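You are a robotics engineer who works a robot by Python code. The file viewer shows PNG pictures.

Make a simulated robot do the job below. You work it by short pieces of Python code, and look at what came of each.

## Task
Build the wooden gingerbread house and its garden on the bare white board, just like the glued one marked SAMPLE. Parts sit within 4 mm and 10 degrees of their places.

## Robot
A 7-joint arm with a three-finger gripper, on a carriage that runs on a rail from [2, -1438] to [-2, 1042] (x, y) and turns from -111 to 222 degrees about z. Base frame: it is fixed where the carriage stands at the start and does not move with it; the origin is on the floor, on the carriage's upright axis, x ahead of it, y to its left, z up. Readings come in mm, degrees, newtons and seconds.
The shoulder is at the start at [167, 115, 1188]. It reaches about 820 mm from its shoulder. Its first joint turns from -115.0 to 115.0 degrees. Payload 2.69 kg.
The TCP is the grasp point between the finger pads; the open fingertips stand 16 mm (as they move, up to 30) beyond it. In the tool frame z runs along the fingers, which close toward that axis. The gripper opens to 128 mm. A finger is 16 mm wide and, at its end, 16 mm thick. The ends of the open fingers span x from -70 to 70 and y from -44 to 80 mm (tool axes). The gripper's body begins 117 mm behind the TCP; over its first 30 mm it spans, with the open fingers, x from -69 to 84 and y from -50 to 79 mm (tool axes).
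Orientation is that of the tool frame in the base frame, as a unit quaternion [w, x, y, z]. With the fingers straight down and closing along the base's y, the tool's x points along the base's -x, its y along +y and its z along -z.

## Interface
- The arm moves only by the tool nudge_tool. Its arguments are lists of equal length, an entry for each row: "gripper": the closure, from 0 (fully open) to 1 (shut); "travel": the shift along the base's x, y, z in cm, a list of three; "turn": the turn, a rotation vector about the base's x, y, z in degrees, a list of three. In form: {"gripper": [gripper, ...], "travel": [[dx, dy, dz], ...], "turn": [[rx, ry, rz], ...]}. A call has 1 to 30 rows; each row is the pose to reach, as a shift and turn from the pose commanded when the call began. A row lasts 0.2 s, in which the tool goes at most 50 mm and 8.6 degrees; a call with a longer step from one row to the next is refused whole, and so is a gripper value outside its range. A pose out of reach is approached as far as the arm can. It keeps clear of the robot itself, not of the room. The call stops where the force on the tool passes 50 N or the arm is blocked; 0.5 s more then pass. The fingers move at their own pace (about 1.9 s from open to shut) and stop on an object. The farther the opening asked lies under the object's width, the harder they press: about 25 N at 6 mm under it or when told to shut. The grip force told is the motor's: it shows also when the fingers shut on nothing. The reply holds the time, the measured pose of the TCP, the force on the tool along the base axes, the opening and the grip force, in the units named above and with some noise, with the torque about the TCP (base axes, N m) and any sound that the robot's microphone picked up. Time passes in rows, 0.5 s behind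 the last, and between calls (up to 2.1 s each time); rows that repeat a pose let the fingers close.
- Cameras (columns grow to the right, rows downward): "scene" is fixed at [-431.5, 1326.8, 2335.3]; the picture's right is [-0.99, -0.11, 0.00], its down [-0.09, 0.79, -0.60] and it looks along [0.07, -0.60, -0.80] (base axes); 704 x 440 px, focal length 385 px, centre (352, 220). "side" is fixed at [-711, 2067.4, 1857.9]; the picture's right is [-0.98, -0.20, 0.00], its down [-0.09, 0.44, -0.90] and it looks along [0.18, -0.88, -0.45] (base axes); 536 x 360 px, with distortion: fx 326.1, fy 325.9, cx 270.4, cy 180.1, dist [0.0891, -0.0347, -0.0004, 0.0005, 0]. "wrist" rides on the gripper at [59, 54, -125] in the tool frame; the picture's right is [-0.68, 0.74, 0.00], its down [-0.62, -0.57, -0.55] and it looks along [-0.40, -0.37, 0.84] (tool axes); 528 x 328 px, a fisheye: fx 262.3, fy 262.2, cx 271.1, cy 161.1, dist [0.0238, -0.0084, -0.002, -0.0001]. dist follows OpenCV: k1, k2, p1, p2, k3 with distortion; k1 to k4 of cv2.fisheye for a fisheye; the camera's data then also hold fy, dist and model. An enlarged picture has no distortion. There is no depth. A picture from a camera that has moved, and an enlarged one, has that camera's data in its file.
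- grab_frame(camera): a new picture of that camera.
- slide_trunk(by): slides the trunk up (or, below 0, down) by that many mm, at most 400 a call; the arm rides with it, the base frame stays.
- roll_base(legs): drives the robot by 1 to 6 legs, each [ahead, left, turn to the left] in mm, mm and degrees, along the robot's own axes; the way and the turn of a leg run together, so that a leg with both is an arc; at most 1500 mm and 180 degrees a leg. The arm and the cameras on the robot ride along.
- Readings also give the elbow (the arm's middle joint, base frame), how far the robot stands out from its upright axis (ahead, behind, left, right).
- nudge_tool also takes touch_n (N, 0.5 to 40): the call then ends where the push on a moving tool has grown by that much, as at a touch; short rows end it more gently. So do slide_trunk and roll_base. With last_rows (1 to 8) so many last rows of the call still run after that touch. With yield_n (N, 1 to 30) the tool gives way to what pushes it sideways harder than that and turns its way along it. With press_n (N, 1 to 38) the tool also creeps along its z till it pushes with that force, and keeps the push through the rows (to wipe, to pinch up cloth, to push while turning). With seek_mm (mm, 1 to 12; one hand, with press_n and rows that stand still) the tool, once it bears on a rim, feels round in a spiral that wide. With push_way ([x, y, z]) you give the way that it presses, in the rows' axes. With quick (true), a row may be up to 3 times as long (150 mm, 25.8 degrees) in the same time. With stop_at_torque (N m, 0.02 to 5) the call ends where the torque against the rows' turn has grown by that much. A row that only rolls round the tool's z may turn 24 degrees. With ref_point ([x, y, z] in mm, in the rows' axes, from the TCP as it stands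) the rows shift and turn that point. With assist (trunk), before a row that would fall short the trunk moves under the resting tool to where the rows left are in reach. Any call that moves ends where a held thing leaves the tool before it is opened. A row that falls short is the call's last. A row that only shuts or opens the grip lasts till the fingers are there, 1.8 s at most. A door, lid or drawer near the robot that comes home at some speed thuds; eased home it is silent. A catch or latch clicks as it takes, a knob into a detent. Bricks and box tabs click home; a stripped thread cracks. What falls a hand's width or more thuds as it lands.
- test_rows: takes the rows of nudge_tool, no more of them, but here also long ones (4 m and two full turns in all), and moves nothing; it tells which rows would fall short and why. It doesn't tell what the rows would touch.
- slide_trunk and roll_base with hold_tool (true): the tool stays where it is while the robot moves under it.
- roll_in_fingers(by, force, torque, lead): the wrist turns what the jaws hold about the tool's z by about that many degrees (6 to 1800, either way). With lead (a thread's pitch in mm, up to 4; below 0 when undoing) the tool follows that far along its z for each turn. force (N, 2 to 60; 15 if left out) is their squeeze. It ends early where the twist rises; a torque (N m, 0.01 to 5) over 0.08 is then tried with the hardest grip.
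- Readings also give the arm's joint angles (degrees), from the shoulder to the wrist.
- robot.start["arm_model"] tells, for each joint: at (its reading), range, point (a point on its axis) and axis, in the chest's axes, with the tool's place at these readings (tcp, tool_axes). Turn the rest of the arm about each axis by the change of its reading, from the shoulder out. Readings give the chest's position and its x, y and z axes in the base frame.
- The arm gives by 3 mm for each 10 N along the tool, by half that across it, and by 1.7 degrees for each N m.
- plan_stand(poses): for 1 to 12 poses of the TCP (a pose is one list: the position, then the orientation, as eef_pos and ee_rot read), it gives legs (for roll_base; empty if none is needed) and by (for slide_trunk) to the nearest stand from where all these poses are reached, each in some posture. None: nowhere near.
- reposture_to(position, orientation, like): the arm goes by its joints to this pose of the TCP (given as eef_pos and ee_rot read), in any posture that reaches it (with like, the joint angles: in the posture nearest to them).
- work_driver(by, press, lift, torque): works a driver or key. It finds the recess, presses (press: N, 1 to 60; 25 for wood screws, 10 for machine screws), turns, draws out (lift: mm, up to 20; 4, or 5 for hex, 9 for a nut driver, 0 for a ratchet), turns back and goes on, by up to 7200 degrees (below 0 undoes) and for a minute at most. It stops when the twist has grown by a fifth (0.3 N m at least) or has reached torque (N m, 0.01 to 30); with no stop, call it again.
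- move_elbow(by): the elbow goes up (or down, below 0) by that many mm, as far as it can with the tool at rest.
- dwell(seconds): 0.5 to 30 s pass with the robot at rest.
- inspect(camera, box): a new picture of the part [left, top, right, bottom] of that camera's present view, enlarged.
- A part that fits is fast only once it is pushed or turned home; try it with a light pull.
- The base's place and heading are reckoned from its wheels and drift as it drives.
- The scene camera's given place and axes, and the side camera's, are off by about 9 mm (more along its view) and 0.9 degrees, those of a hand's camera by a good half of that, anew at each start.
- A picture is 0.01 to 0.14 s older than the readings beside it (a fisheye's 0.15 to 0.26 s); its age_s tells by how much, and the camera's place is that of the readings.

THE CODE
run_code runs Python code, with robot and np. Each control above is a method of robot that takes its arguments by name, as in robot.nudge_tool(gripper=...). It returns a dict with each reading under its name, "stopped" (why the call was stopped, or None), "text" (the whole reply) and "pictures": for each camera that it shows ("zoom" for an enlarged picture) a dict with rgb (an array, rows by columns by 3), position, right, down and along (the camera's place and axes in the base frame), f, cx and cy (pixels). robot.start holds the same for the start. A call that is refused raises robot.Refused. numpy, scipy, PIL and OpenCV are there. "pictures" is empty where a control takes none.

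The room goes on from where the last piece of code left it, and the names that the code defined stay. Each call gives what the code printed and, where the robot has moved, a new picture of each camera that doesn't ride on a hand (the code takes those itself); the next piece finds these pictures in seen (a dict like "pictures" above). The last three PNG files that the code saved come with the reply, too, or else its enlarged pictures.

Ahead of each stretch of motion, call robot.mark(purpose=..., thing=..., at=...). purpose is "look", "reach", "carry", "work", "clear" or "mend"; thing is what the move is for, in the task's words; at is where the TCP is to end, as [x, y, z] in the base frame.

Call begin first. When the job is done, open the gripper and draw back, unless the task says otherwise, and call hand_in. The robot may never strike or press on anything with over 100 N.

Request:
begin()

```text
The code runs in /workdir/runs/start0.
time: 0.0
eef_pos: [93.1, 432.6, 1061.5]
ee_rot: [0.001, -0.001, 1.0, -0.001]
ft_force: [0.2, -0.5, 0.3]
wrist_torque: [0.01, -0.01, 0.01]
width: 128.1
grip_force: 0.1
joint angles: [-47.2, -55.7, 19.0, 111.8, -15.3, 57.5, 87.6]
elbow: [136.2, 238.4, 1467.9]
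trunk travel left (down, up): [-825.0, 165.0]
robot x, y, heading: [3.7, 0.9, -0.2]
stands out: [234.0, 218.0, 1252.0, 1648.0]
chest position: [1.2, -0.7, 1207.7]
chest axes: [[1.0, 0.0, 0.0], [0.0, 1.0, 0.0], [0.0, 0.0, 1.0]]
at 0 s; pictures: scene, side
```

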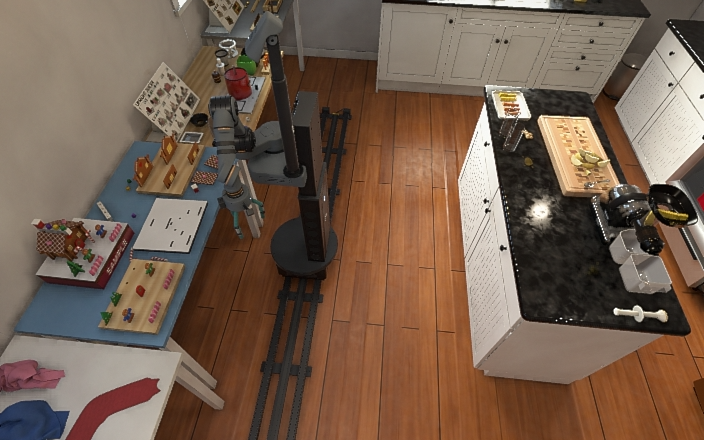

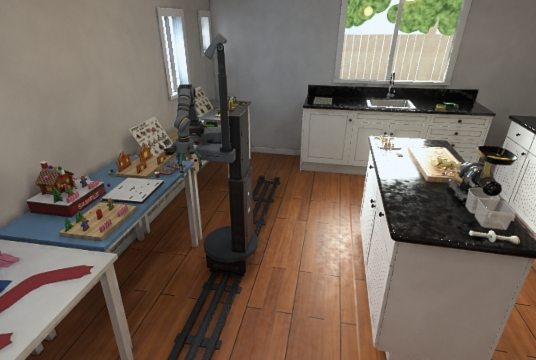

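```python
from PIL import Image
import json
print(robot.start.keys())
print(robot.start['arm_model'])
for k,v in robot.start['pictures'].items():
    print(k,{a:(b if a!='rgb' else b.shape) for a,b in v.items()})
def save(p,name,scale=1):
    im=Image.fromarray(np.asarray(p['rgb']).astype(np.uint8))
    if scale!=1: im=im.resize((int(im.width*scale),int(im.height*scale)),Image.LANCZOS)
    im.save(name)
Z={}
for n,box in dict(sample=[25,205,145,295],board=[120,185,230,265],tray=[90,245,200,345]).items():
    r=robot.inspect(camera='scene',box=box)
    Z[n]=r['pictures']['zoom']
    print({a:(b if a!='rgb' else b.shape) for a,b in Z[n].items()})
    save(Z[n],n+'.png')
```

```text
dict_keys(['stopped', 'text', 'time', 'eef_pos', 'ee_rot', 'ft_force', 'wrist_torque', 'width', 'grip_force', 'joint angles', 'elbow', 'trunk travel left (down, up)', 'robot x, y, heading', 'stands out', 'chest position', 'chest axes', 'pictures', 'arm_model'])
{'at': [-47.22, -55.7, 18.95, 111.84, -15.33, 57.47, 87.57], 'range': [[-112.0, 112.0], [-135.0, 135.0], [-18.0, 155.0], [2.0, 147.0], [-164.0, 164.0], [-164.0, 164.0], [-172.0, 172.0]], 'point': [[60.0, 0.0, -100.0], [166.6, 115.2, -20.0], [166.6, 115.2, 0.0], [138.4, 238.5, 260.2], [120.6, 315.9, 238.1], [93.8, 432.9, 134.5], [93.8, 432.9, 64.5]], 'axis': [[0.0, 0.0, -1.0], [0.0, 0.0, -1.0], [-0.9747, -0.2234, 0.0], [-0.9747, -0.2234, 0.0], [-0.1692, 0.7379, -0.6533], [-0.8652, 0.0367, -0.5001], [-0.0001, 0.0001, -1.0]], 'slides': [False, False, False, False, False, False, False], 'tcp': [93.8, 432.9, -145.5], 'tool_axes': [[-1.0, 0.0, 0.0001], [0.0, 1.0, 0.0001], [-0.0001, 0.0001, -1.0]]}
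scene {'position': array([-431.5, 1326.8, 2335.3]), 'right': array([-0.9935, -0.114 ,  0.    ]), 'down': array([-0.0909,  0.7922, -0.6034]), 'along': array([ 0.0688, -0.5995, -0.7974]), 'f': 385.3, 'cx': 352.0, 'cy': 220.0, 'age_s': 0.075, 'rgb': (440, 704, 3)}
wrist {'position': array([  33.3,  487.3, 1189.1]), 'right': array([0.6747, 0.7381, 0.0009]), 'down': array([ 0.617 , -0.5647,  0.548 ]), 'along': array([ 0.4051, -0.3691, -0.8365]), 'f': 262.3, 'cx': 271.1, 'cy': 161.1, 'fy': 262.2, 'dist': array([ 0.0238, -0.0084, -0.002 , -0.0001]), 'model': 'fisheye', 'age_s': 0.21, 'rgb': (328, 528, 3)}
side {'position': array([-711. , 2067.4, 1857.9]), 'right': array([-0.9802, -0.1978,  0.    ]), 'down': array([-0.0882,  0.4372, -0.8951]), 'along': array([ 0.1771, -0.8774, -0.446 ]), 'f': 326.1, 'cx': 270.4, 'cy': 180.1, 'fy': 325.9, 'dist': array([ 0.0891, -0.0347, -0.0004,  0.0005,  0.    ]), 'model': 'radial', 'age_s': 0.106, 'rgb': (360, 536, 3)}
{'position': array([-431.5, 1326.8, 2335.3]), 'right': array([-0.9935, -0.114 ,  0.    ]), 'down': array([-0.0909,  0.7922, -0.6034]), 'along': array([ 0.0688, -0.5995, -0.7974]), 'f': 1883.7, 'cx': 1657.3, 'cy': 73.3, 'age_s': 0.075, 'rgb': (440, 704, 3)}
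{'position': array([-431.5, 1326.8, 2335.3]), 'right': array([-0.9935, -0.114 ,  0.    ]), 'down': array([-0.0909,  0.7922, -0.6034]), 'along': array([ 0.0688, -0.5995, -0.7974]), 'f': 2119.1, 'cx': 1325.5, 'cy': 192.5, 'age_s': 0.075, 'rgb': (440, 704, 3)}
{'position': array([-431.5, 1326.8, 2335.3]), 'right': array([-0.9935, -0.114 ,  0.    ]), 'down': array([-0.0909,  0.7922, -0.6034]), 'along': array([ 0.0688, -0.5995, -0.7974]), 'f': 1695.3, 'cx': 1262.8, 'cy': -110.0, 'age_s': 0.075, 'rgb': (440, 704, 3)}
at 0 s; pictures: sample.png, board.png, tray.png
```

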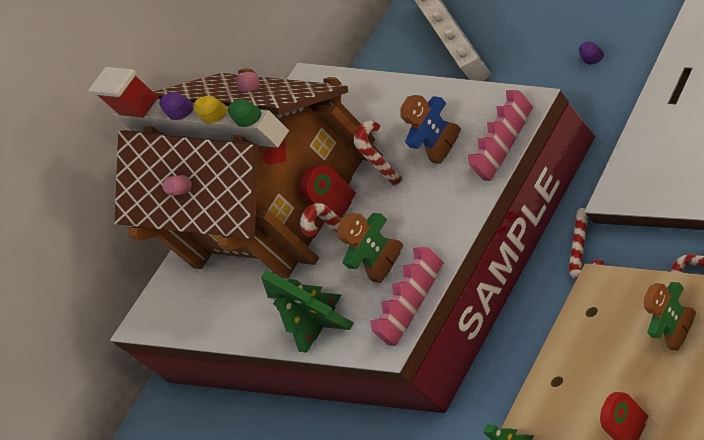

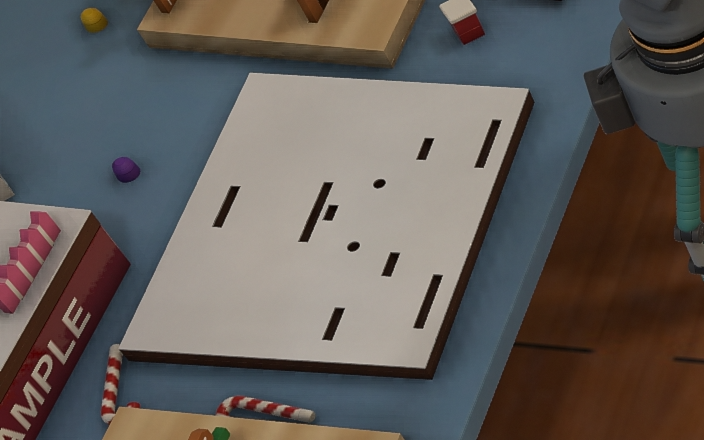

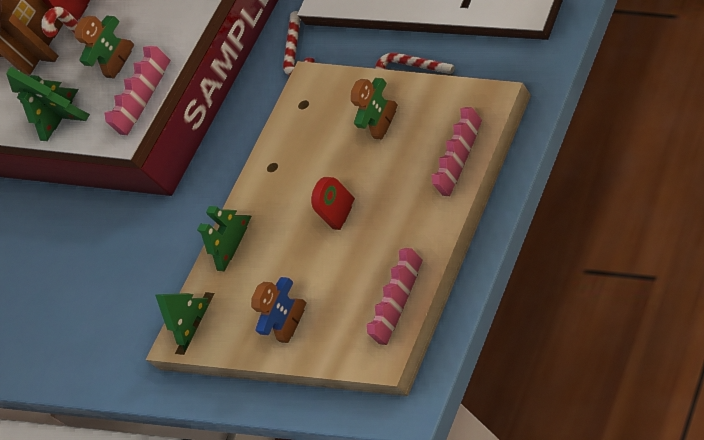

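```python
for n,cam,box in [('walls','scene',[115,125,235,200]),('sheet','scene',[125,55,225,145]),('sidew','side',[100,125,220,205])]:
    r=robot.inspect(camera=cam,box=box)
    Z[n]=r['pictures']['zoom']
    save(Z[n],n+'.png',1.5)
```

```text
at 0 s; pictures: walls.png, sheet.png, sidew.png
```

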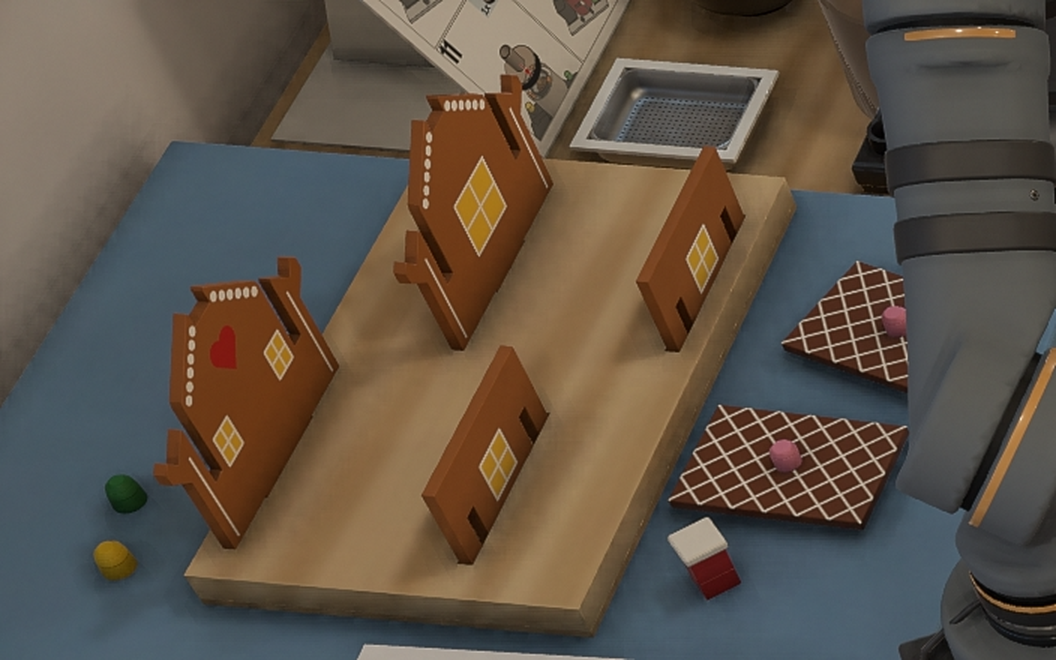

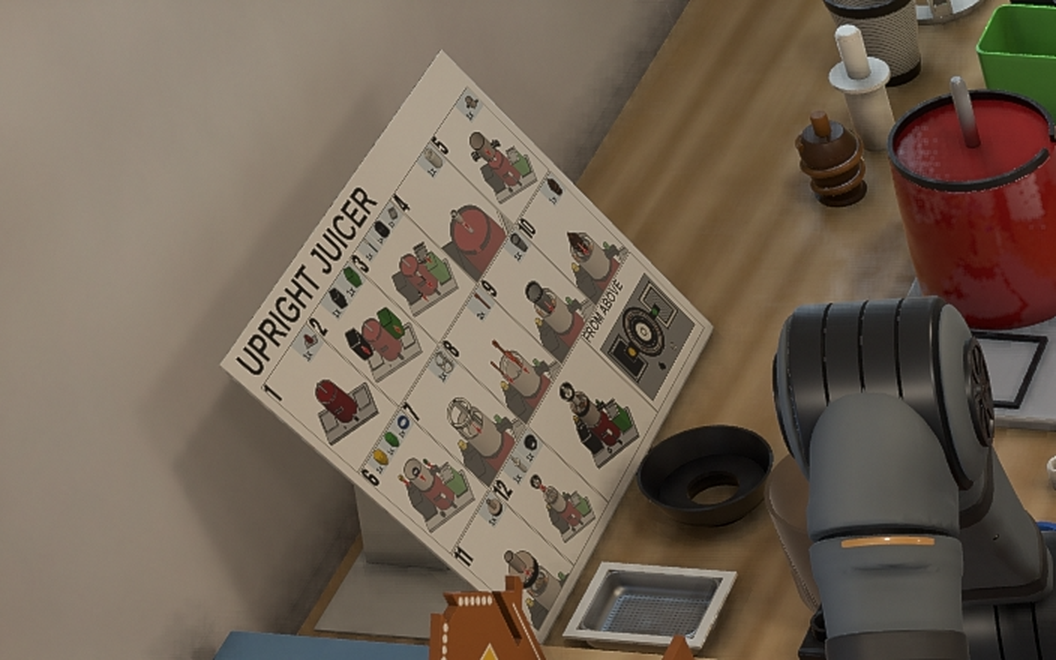

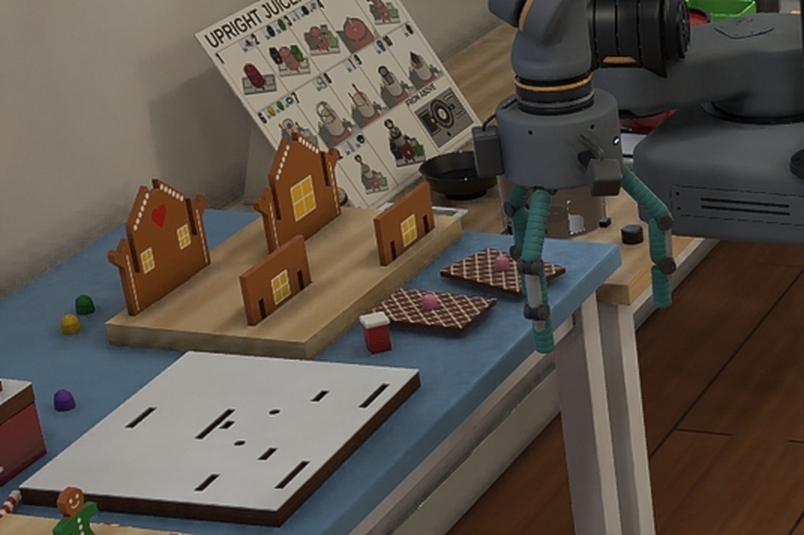

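```python
for n,cam,box in [('s1','scene',[25,205,105,265]),('s2','side',[20,150,110,220]),('s3','scene',[75,190,150,250])]:
    r=robot.inspect(camera=cam,box=box)
    Z[n]=r['pictures']['zoom']
    print({a:(b if a!='rgb' else b.shape) for a,b in Z[n].items()})
    save(Z[n],n+'.png',1.8)
```

```text
{'position': array([-431.5, 1326.8, 2335.3]), 'right': array([-0.9935, -0.114 ,  0.    ]), 'down': array([-0.0909,  0.7922, -0.6034]), 'along': array([ 0.0688, -0.5995, -0.7974]), 'f': 2825.5, 'cx': 2456.7, 'cy': 110.0, 'age_s': 0.075, 'rgb': (440, 704, 3)}
{'position': array([-711. , 2067.4, 1857.9]), 'right': array([-0.9802, -0.1978,  0.    ]), 'down': array([-0.0882,  0.4372, -0.8951]), 'along': array([ 0.1771, -0.8774, -0.446 ]), 'f': 1695.4, 'cx': 1304.6, 'cy': 153.3, 'age_s': 0.106, 'rgb': (357, 536, 3)}
{'position': array([-431.5, 1326.8, 2335.3]), 'right': array([-0.9935, -0.114 ,  0.    ]), 'down': array([-0.0909,  0.7922, -0.6034]), 'along': array([ 0.0688, -0.5995, -0.7974]), 'f': 2825.5, 'cx': 2108.3, 'cy': 220.0, 'age_s': 0.075, 'rgb': (440, 704, 3)}
at 0 s; pictures: s1.png, s2.png, s3.png
```

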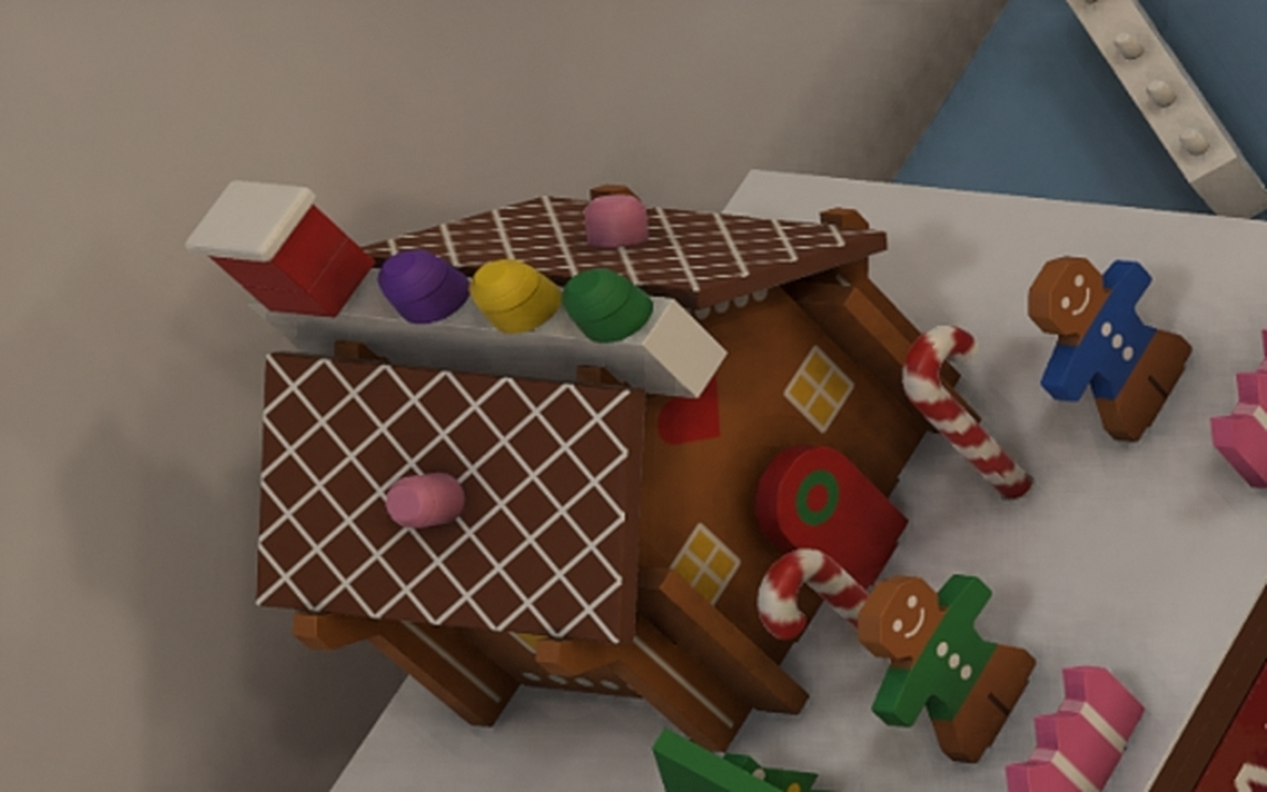

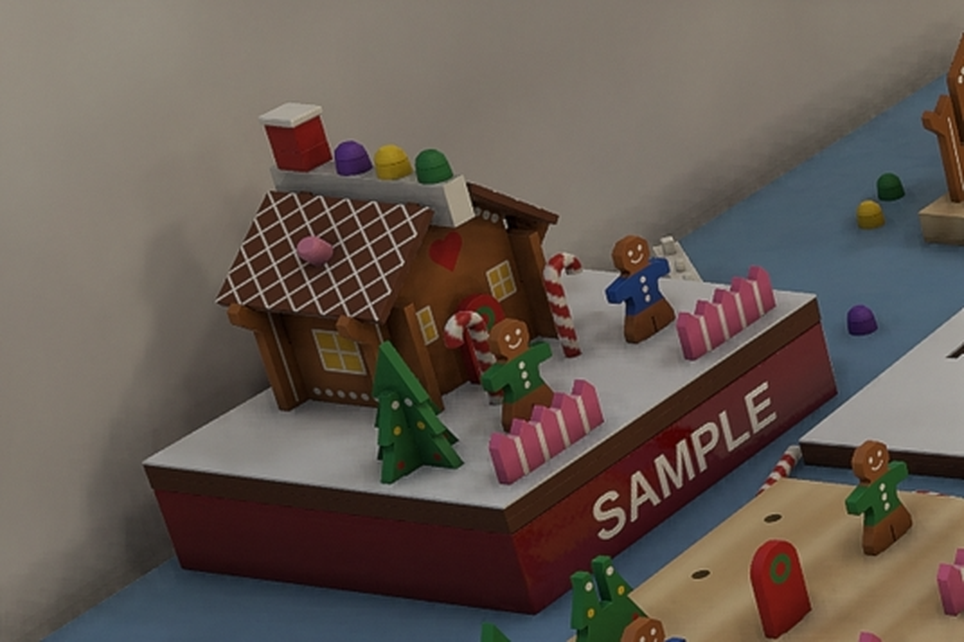

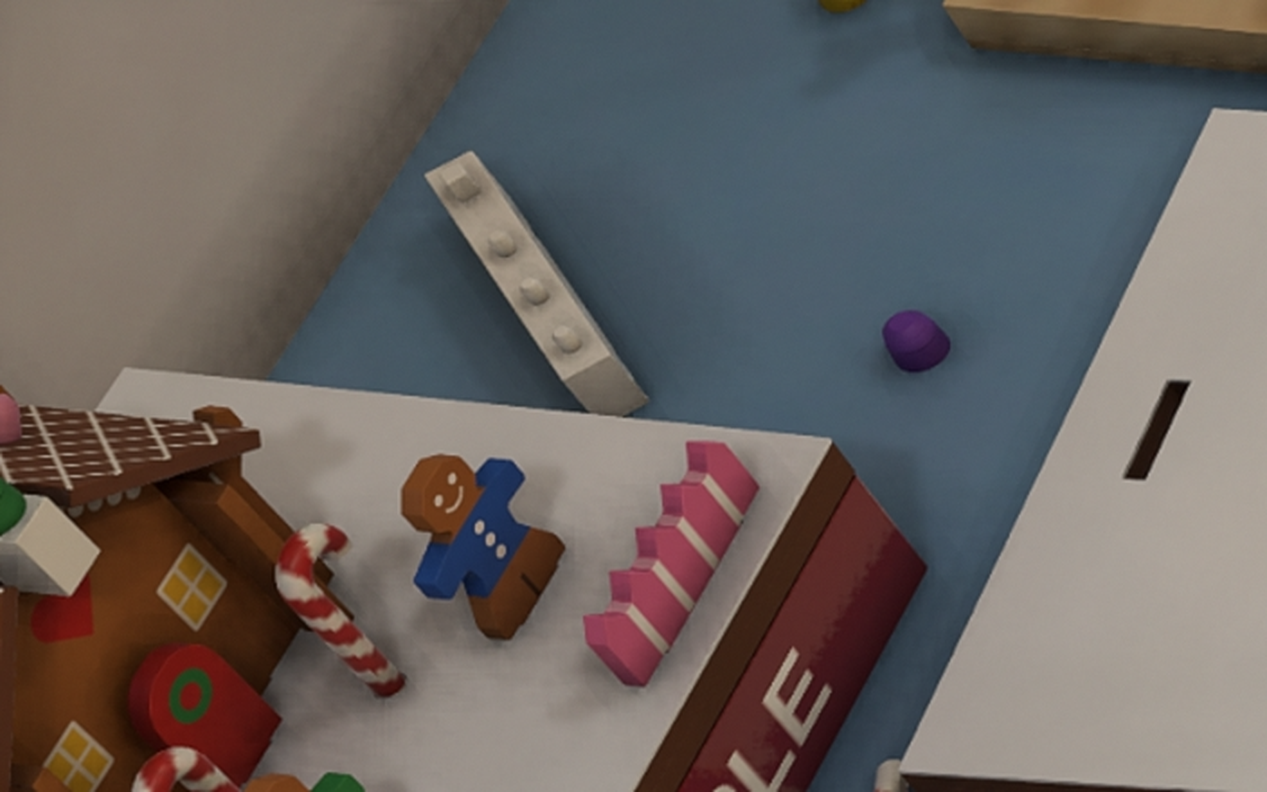

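```python
for n,cam,box in [('t1','scene',[115,240,195,295]),('t2','scene',[92,280,172,335]),('t3','side',[50,185,150,250])]:
    r=robot.inspect(camera=cam,box=box)
    Z[n]=r['pictures']['zoom']
    save(Z[n],n+'.png',1.8)
```

```text
at 0 s; pictures: t1.png, t2.png, t3.png
```

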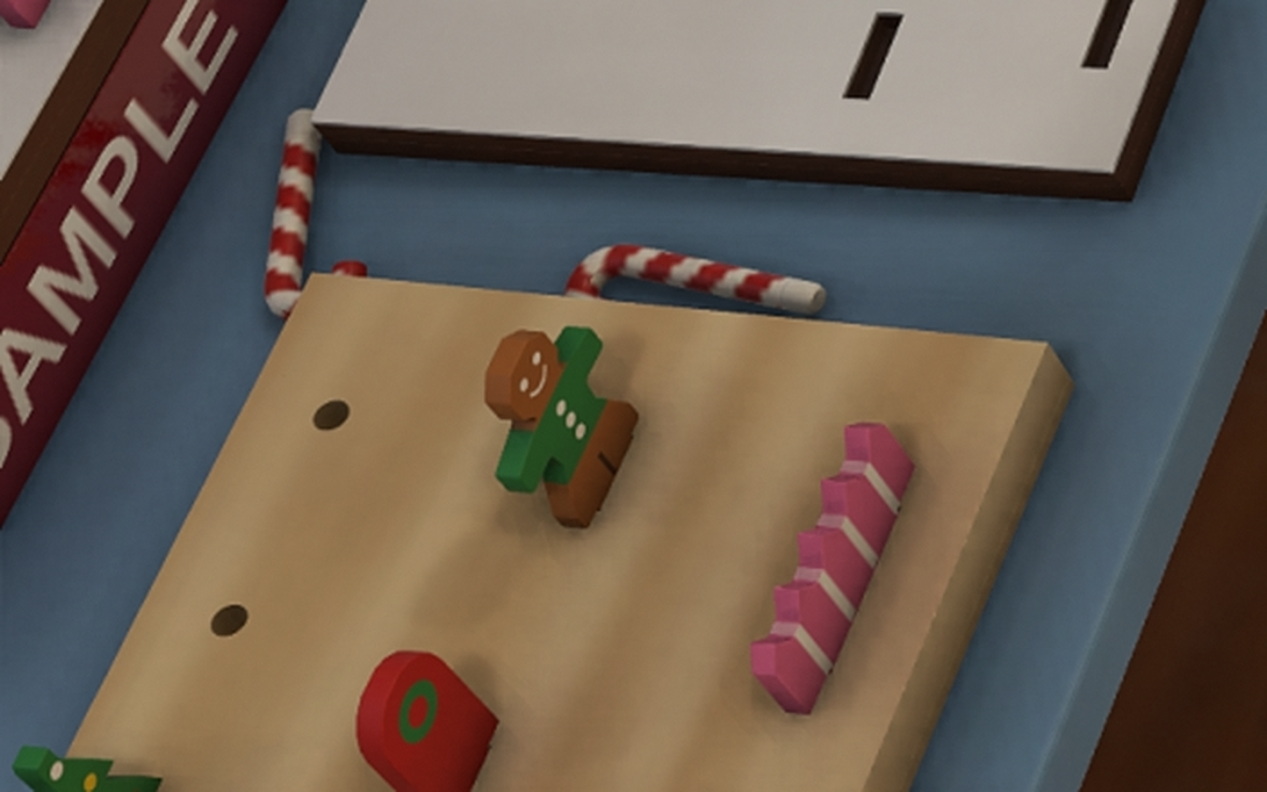

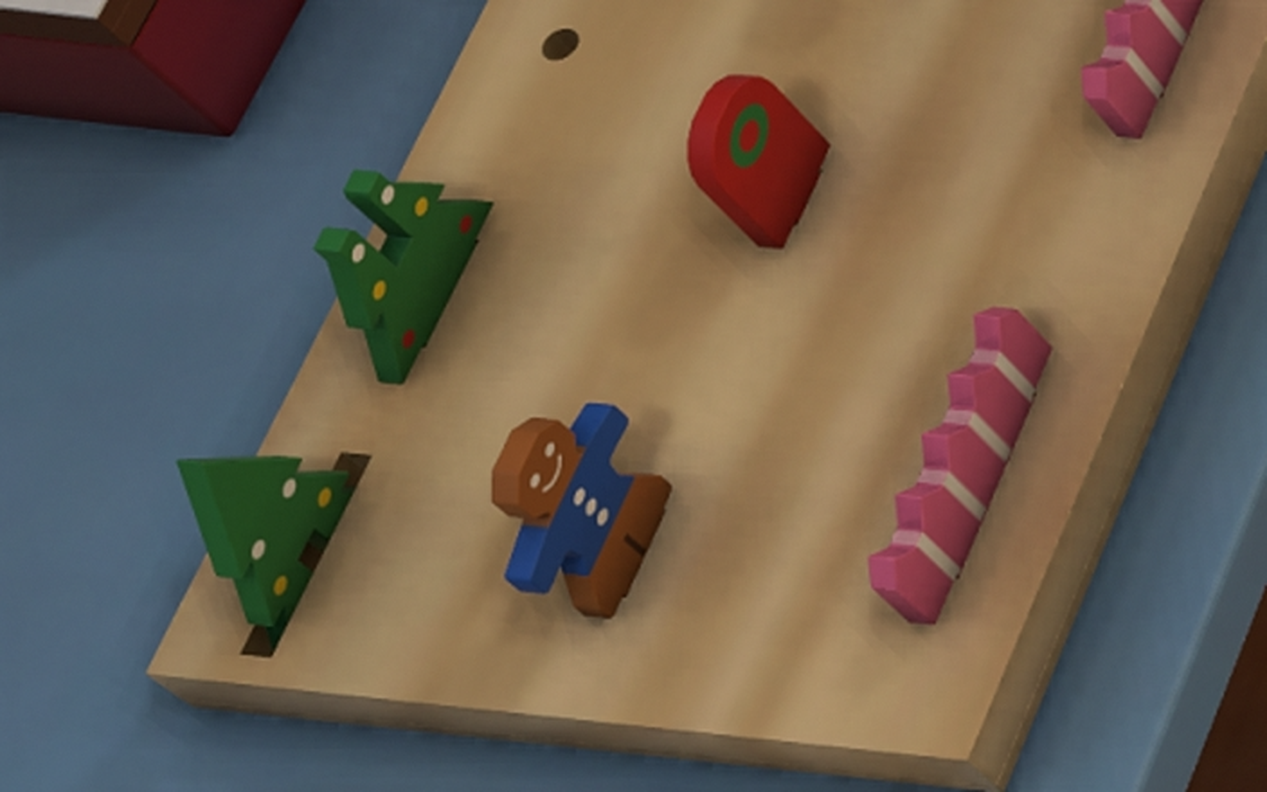

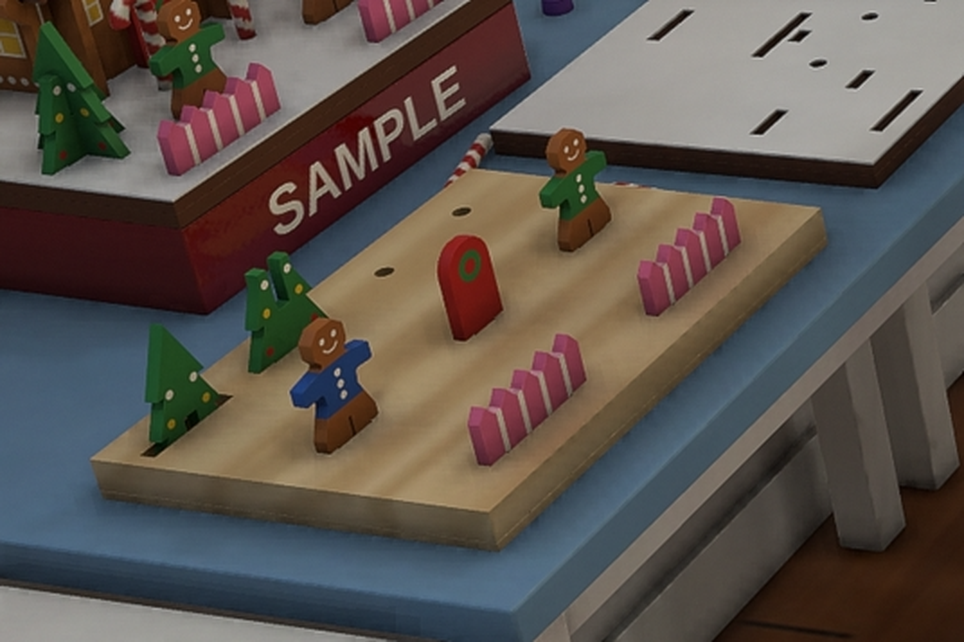

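```python
r=robot.grab_frame(camera='wrist'); W0=r['pictures']['wrist']; save(W0,'w0.png',2)
for n,cam,box in [('g1','scene',[120,135,200,200]),('g2','side',[108,138,188,188])]:
    r=robot.inspect(camera=cam,box=box)
    Z[n]=r['pictures']['zoom']
    save(Z[n],n+'.png',2)
```

```text
at 0 s; pictures: w0.png, g1.png, g2.png
```

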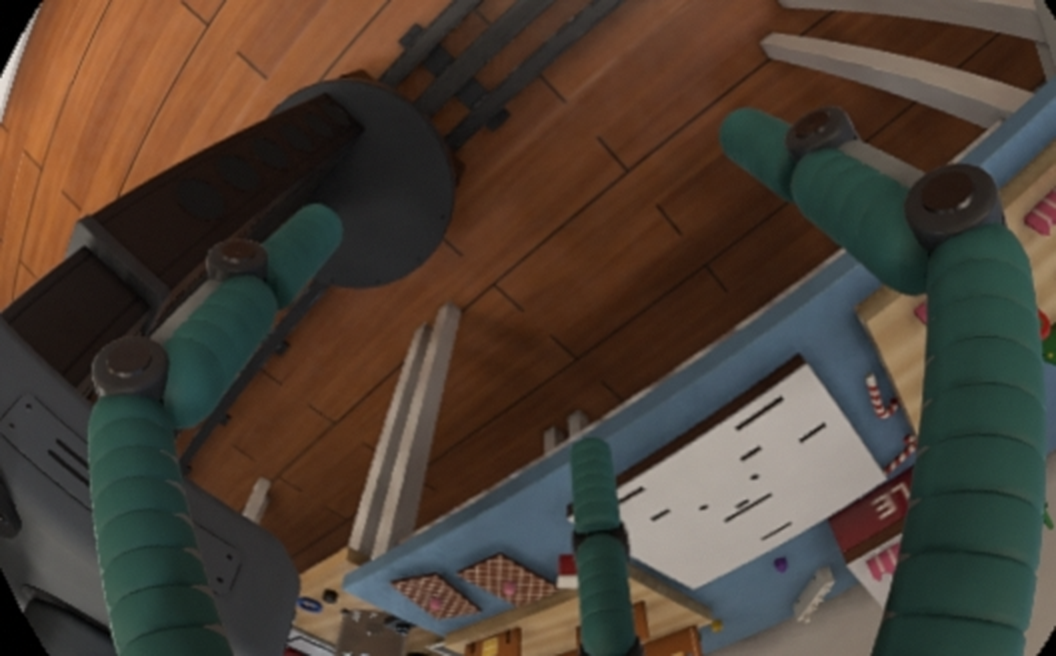

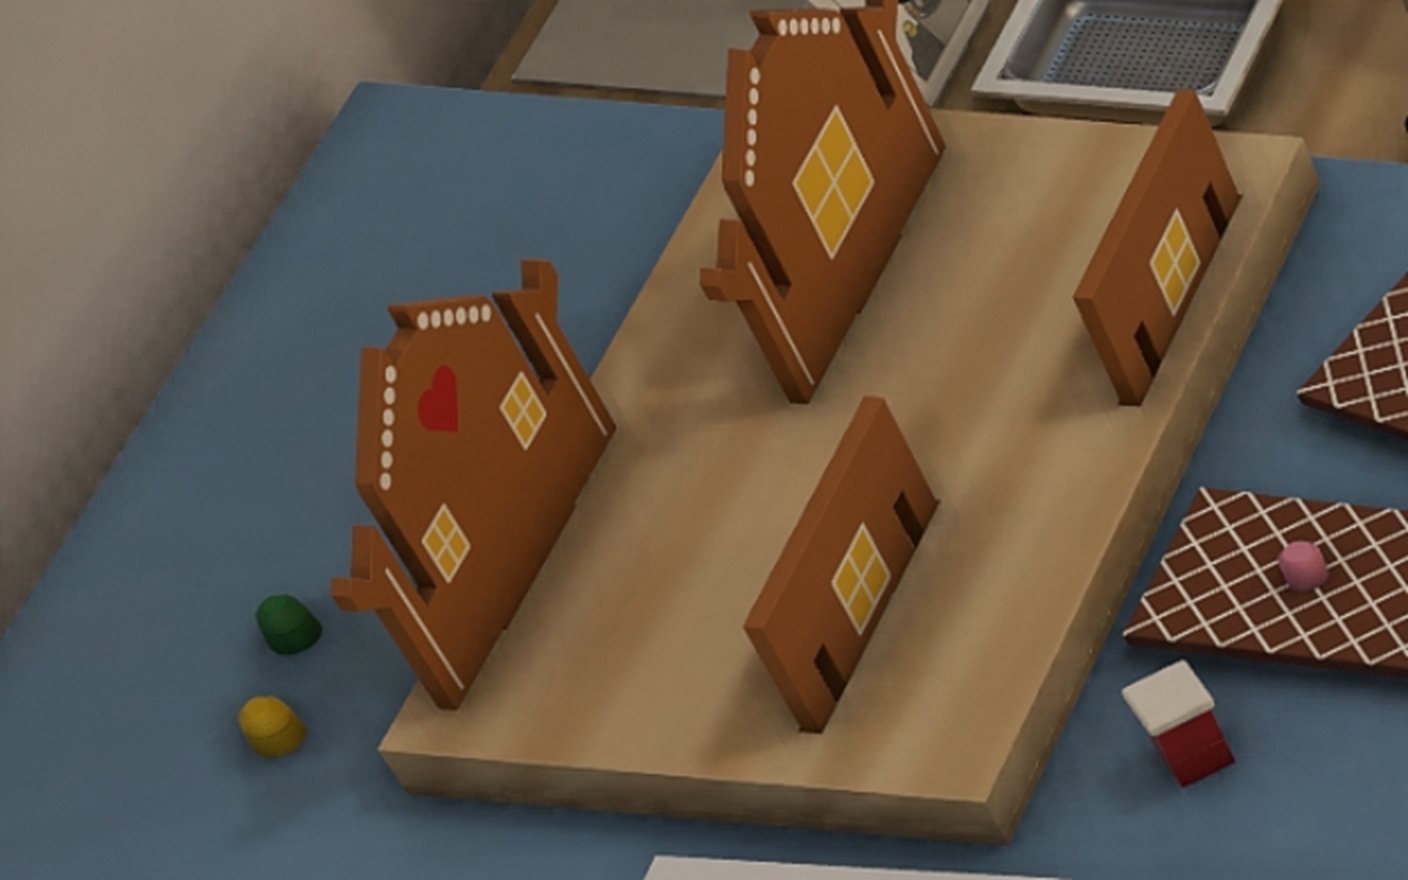

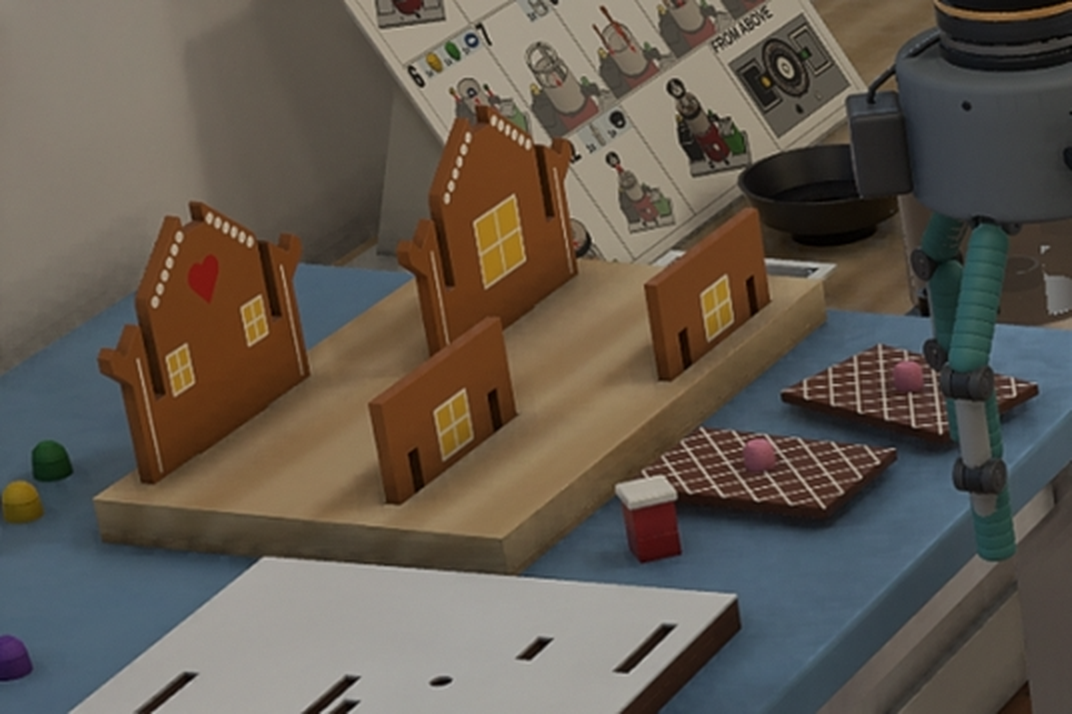

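```python
lib = r'''
import numpy as np, cv2, pickle, os
from PIL import Image, ImageDraw
from scipy.spatial.transform import Rotation as Rot
from scipy.optimize import least_squares
def q2R(q): return Rot.from_quat([q[1],q[2],q[3],q[0]]).as_matrix()
def R2q(R):
    x,y,z,w=Rot.from_matrix(R).as_quat(); return [w,x,y,z]
def rv(v): return Rot.from_rotvec(np.radians(v)).as_matrix()
def Rz(a): return rv([0,0,a])
def Rx(a): return rv([a,0,0])
def Ry(a): return rv([0,a,0])
def camR(p):
    R=np.array([p['right'],p['down'],p['along']],float).T
    u,s,vt=np.linalg.svd(R); return u@vt
def save(p,name,scale=1,crop=None):
    a=p['rgb'] if isinstance(p,dict) else p
    im=Image.fromarray(np.asarray(a).astype(np.uint8))
    if crop is not None: im=im.crop(crop)
    if scale!=1: im=im.resize((int(im.width*scale),int(im.height*scale)),Image.LANCZOS)
    im.save(name)
'''
open('lib0.py','w').write(lib); exec(lib)
for n,cam,box in [('b_sc','scene',[125,192,221,256]),('b_si','side',[100,165,180,215]),('b_w','wrist',[295,170,455,300])]:
    r=robot.inspect(camera=cam,box=box)
    Z[n]=r['pictures']['zoom']
    print({a:(b if a!='rgb' else b.shape) for a,b in Z[n].items()})
    save(Z[n],n+'.png',2)
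print(r.keys()); print(r['text'])
```

```text
{'position': array([-431.5, 1326.8, 2335.3]), 'right': array([-0.9935, -0.114 ,  0.    ]), 'down': array([-0.0909,  0.7922, -0.6034]), 'along': array([ 0.0688, -0.5995, -0.7974]), 'f': 2648.9, 'cx': 1582.6, 'cy': 192.5, 'age_s': 0.075, 'rgb': (440, 704, 3)}
{'position': array([-711. , 2067.4, 1857.9]), 'right': array([-0.9802, -0.1978,  0.    ]), 'down': array([-0.0882,  0.4372, -0.8951]), 'along': array([ 0.1771, -0.8774, -0.446 ]), 'f': 2262.0, 'cx': 1158.6, 'cy': 110.3, 'age_s': 0.106, 'rgb': (357, 536, 3)}
{'position': array([  33.3,  487.3, 1189.1]), 'right': array([0.6747, 0.7381, 0.0009]), 'down': array([ 0.617 , -0.5647,  0.548 ]), 'along': array([ 0.4051, -0.3691, -0.8365]), 'f': 620.8, 'cx': -57.1, 'cy': 32.2, 'age_s': 0.21, 'rgb': (528, 528, 3)}
dict_keys(['stopped', 'text', '2.37 times; it has an f, cx and cy of its own', 'pictures'])
2.37 times; it has an f, cx and cy of its own
at 0 s; pictures: b_sc.png, b_si.png, b_w.png
```

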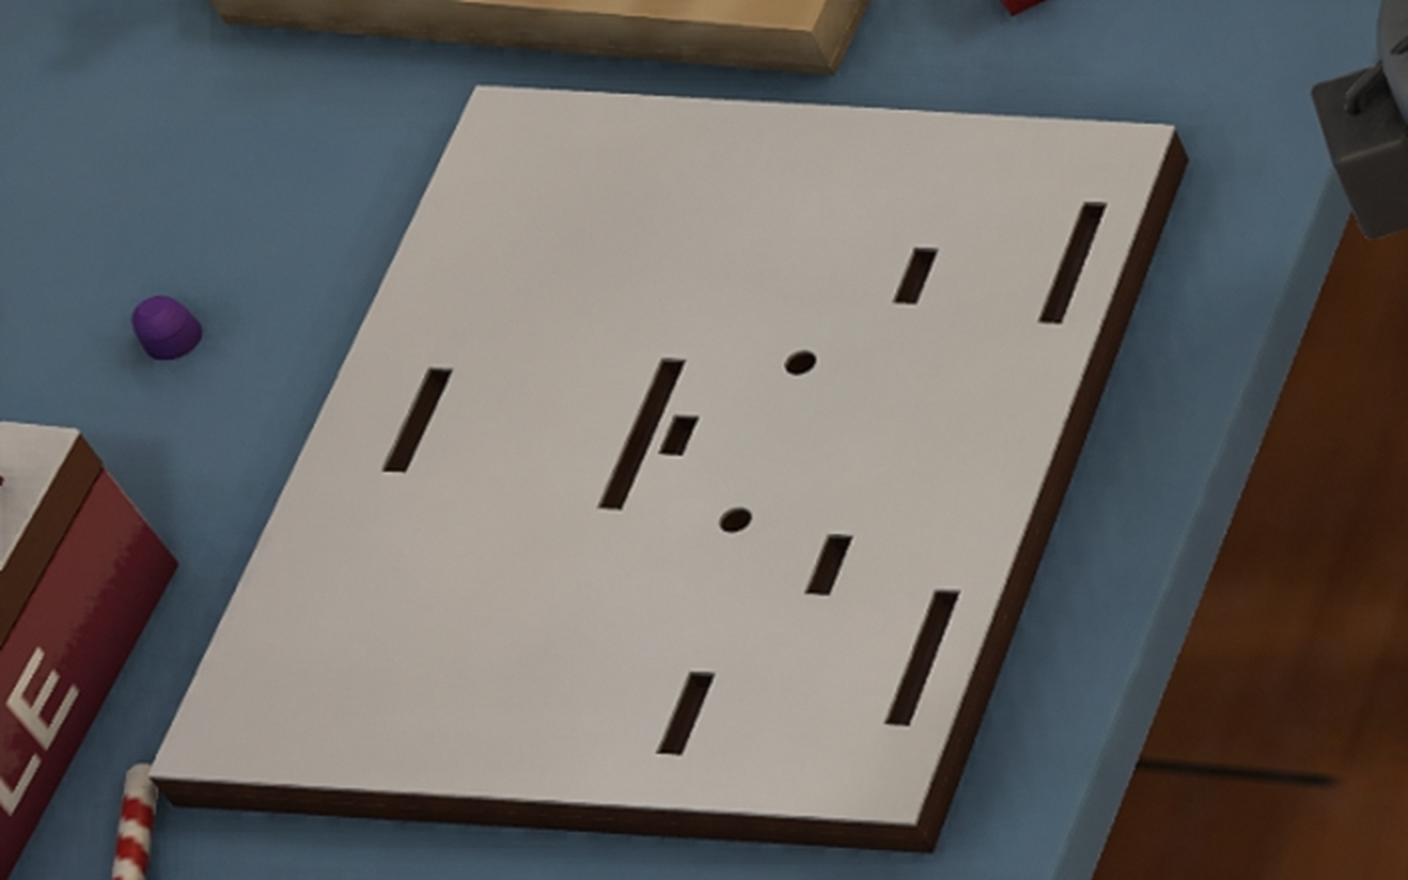

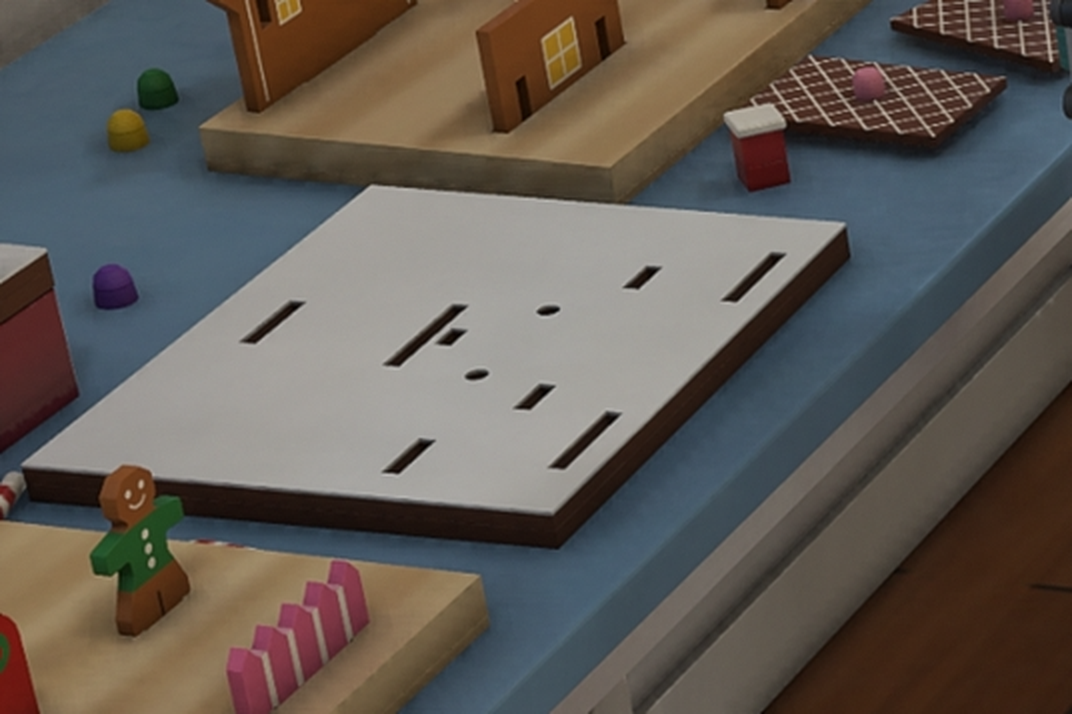

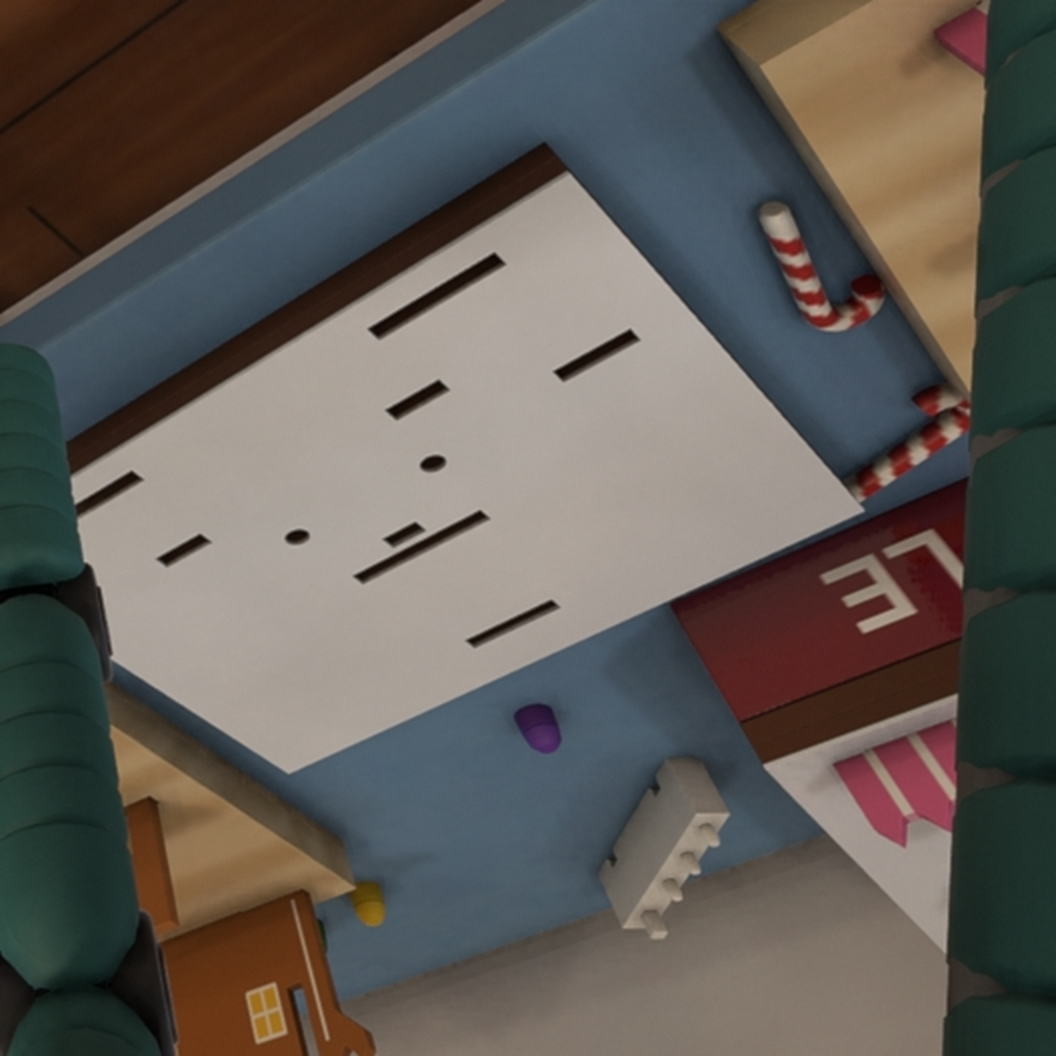

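```python
lib = r'''
def ray(p,u,v):
    d=camR(p)@np.array([(u-p['cx'])/p['f'],(v-p['cy'])/p['f'],1.0]); return np.array(p['position'],float),d/np.linalg.norm(d)
def proj(p,X):
    X=np.atleast_2d(X); c=(X-np.array(p['position']))@camR(p)
    return np.stack([p['cx']+p['f']*c[:,0]/c[:,2],p['cy']+p['f']*c[:,1]/c[:,2]],1)
def tri(rs):
    A=np.zeros((3,3));b=np.zeros(3)
    for o,d in rs:
        M=np.eye(3)-np.outer(d,d);A+=M;b+=M@o
    X=np.linalg.solve(A,b)
    return X,[float(np.linalg.norm(np.cross(X-o,d))) for o,d in rs]
def onz(p,u,v,z):
    o,d=ray(p,u,v); return o+d*(z-o[2])/d[2]
def onplane(p,u,v,P,n):
    o,d=ray(p,u,v); return o+d*np.dot(np.array(P)-o,n)/np.dot(d,n)
'''
open('lib1.py','w').write(lib); exec(lib)
np.set_printoptions(precision=2,suppress=True,linewidth=160)
C={'fp':[(917,823),(556,514),(567,171)],'bp':[(150,777),(21,467),(865,511)],'bm':[(477,86),(372,185),(289,773)],'fm':[(1173,126),(845,223),None],
'hp':[(735.5,520),(476.5,375),(432.5,463)],'hm':[(800,362.5),(548,310.5),(297.5,537)]}
for k,v in C.items():
    rs=[ray(Z[n],uv[0]/2,uv[1]/2) for n,uv in zip(['b_sc','b_si','b_w'],v) if uv]
    print(k,*tri(rs), tri(rs[:2])[0], tri([rs[0],rs[-1]])[0])
```

```text
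fp [425.22 474.4  823.04] [12.519845799431733, 5.086058291648316, 8.720857140683016] [445.42 448.45 801.16] [412.81 476.91 838.52]
bp [689.61 487.11 827.46] [11.087457443354138, 6.504885244491475, 5.761390819804571] [713.2 461.8 803.3] [677.26 488.34 839.92]
bm [719.65 166.08 816.04] [5.618116810700659, 6.09886172073998, 5.133143554584391] [733.69 146.71 798.47] [708.53 172.65 828.51]
fm [466.24 134.23 796.17] [2.2148362412114837, 2.2148362412114473] [466.24 134.23 796.17] [466.24 134.23 796.17]
hp [541.25 354.31 818.27] [9.474160085528704, 3.8856998866118566, 6.007564975812118] [556.73 332.78 800.97] [530.35 358.6  830.46]
hm [549.57 279.23 813.75] [7.694032930231275, 3.3616429110998376, 4.935294398945228] [561.62 260.9  799.3 ] [539.48 284.66 825.31]
at 0 s; pictures: none, as the robot has not moved
```

```python
for n,cam,box in [('h_sc','scene',[195,170,295,245]),('h_si','side',[150,130,222,182])]:
    r=robot.inspect(camera=cam,box=box)
    Z[n]=r['pictures']['zoom']
    save(Z[n],n+'.png',2)
r=robot.inspect(camera='wrist',box=[120,20,420,300]); Z['h_w']=r['pictures']['zoom']; save(Z['h_w'],'h_w.png',2)
print({a:(b if a!='rgb' else b.shape) for a,b in Z['h_w'].items()})
```

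```text
{'position': array([  33.3,  487.3, 1189.1]), 'right': array([0.67, 0.74, 0.  ]), 'down': array([ 0.62, -0.56,  0.55]), 'along': array([ 0.41, -0.37, -0.84]), 'f': 368.7, 'cx': 266.3, 'cy': 266.2, 'age_s': 0.21, 'rgb': (528, 528, 3)}
at 0 s; pictures: h_sc.png, h_si.png, h_w.png
```

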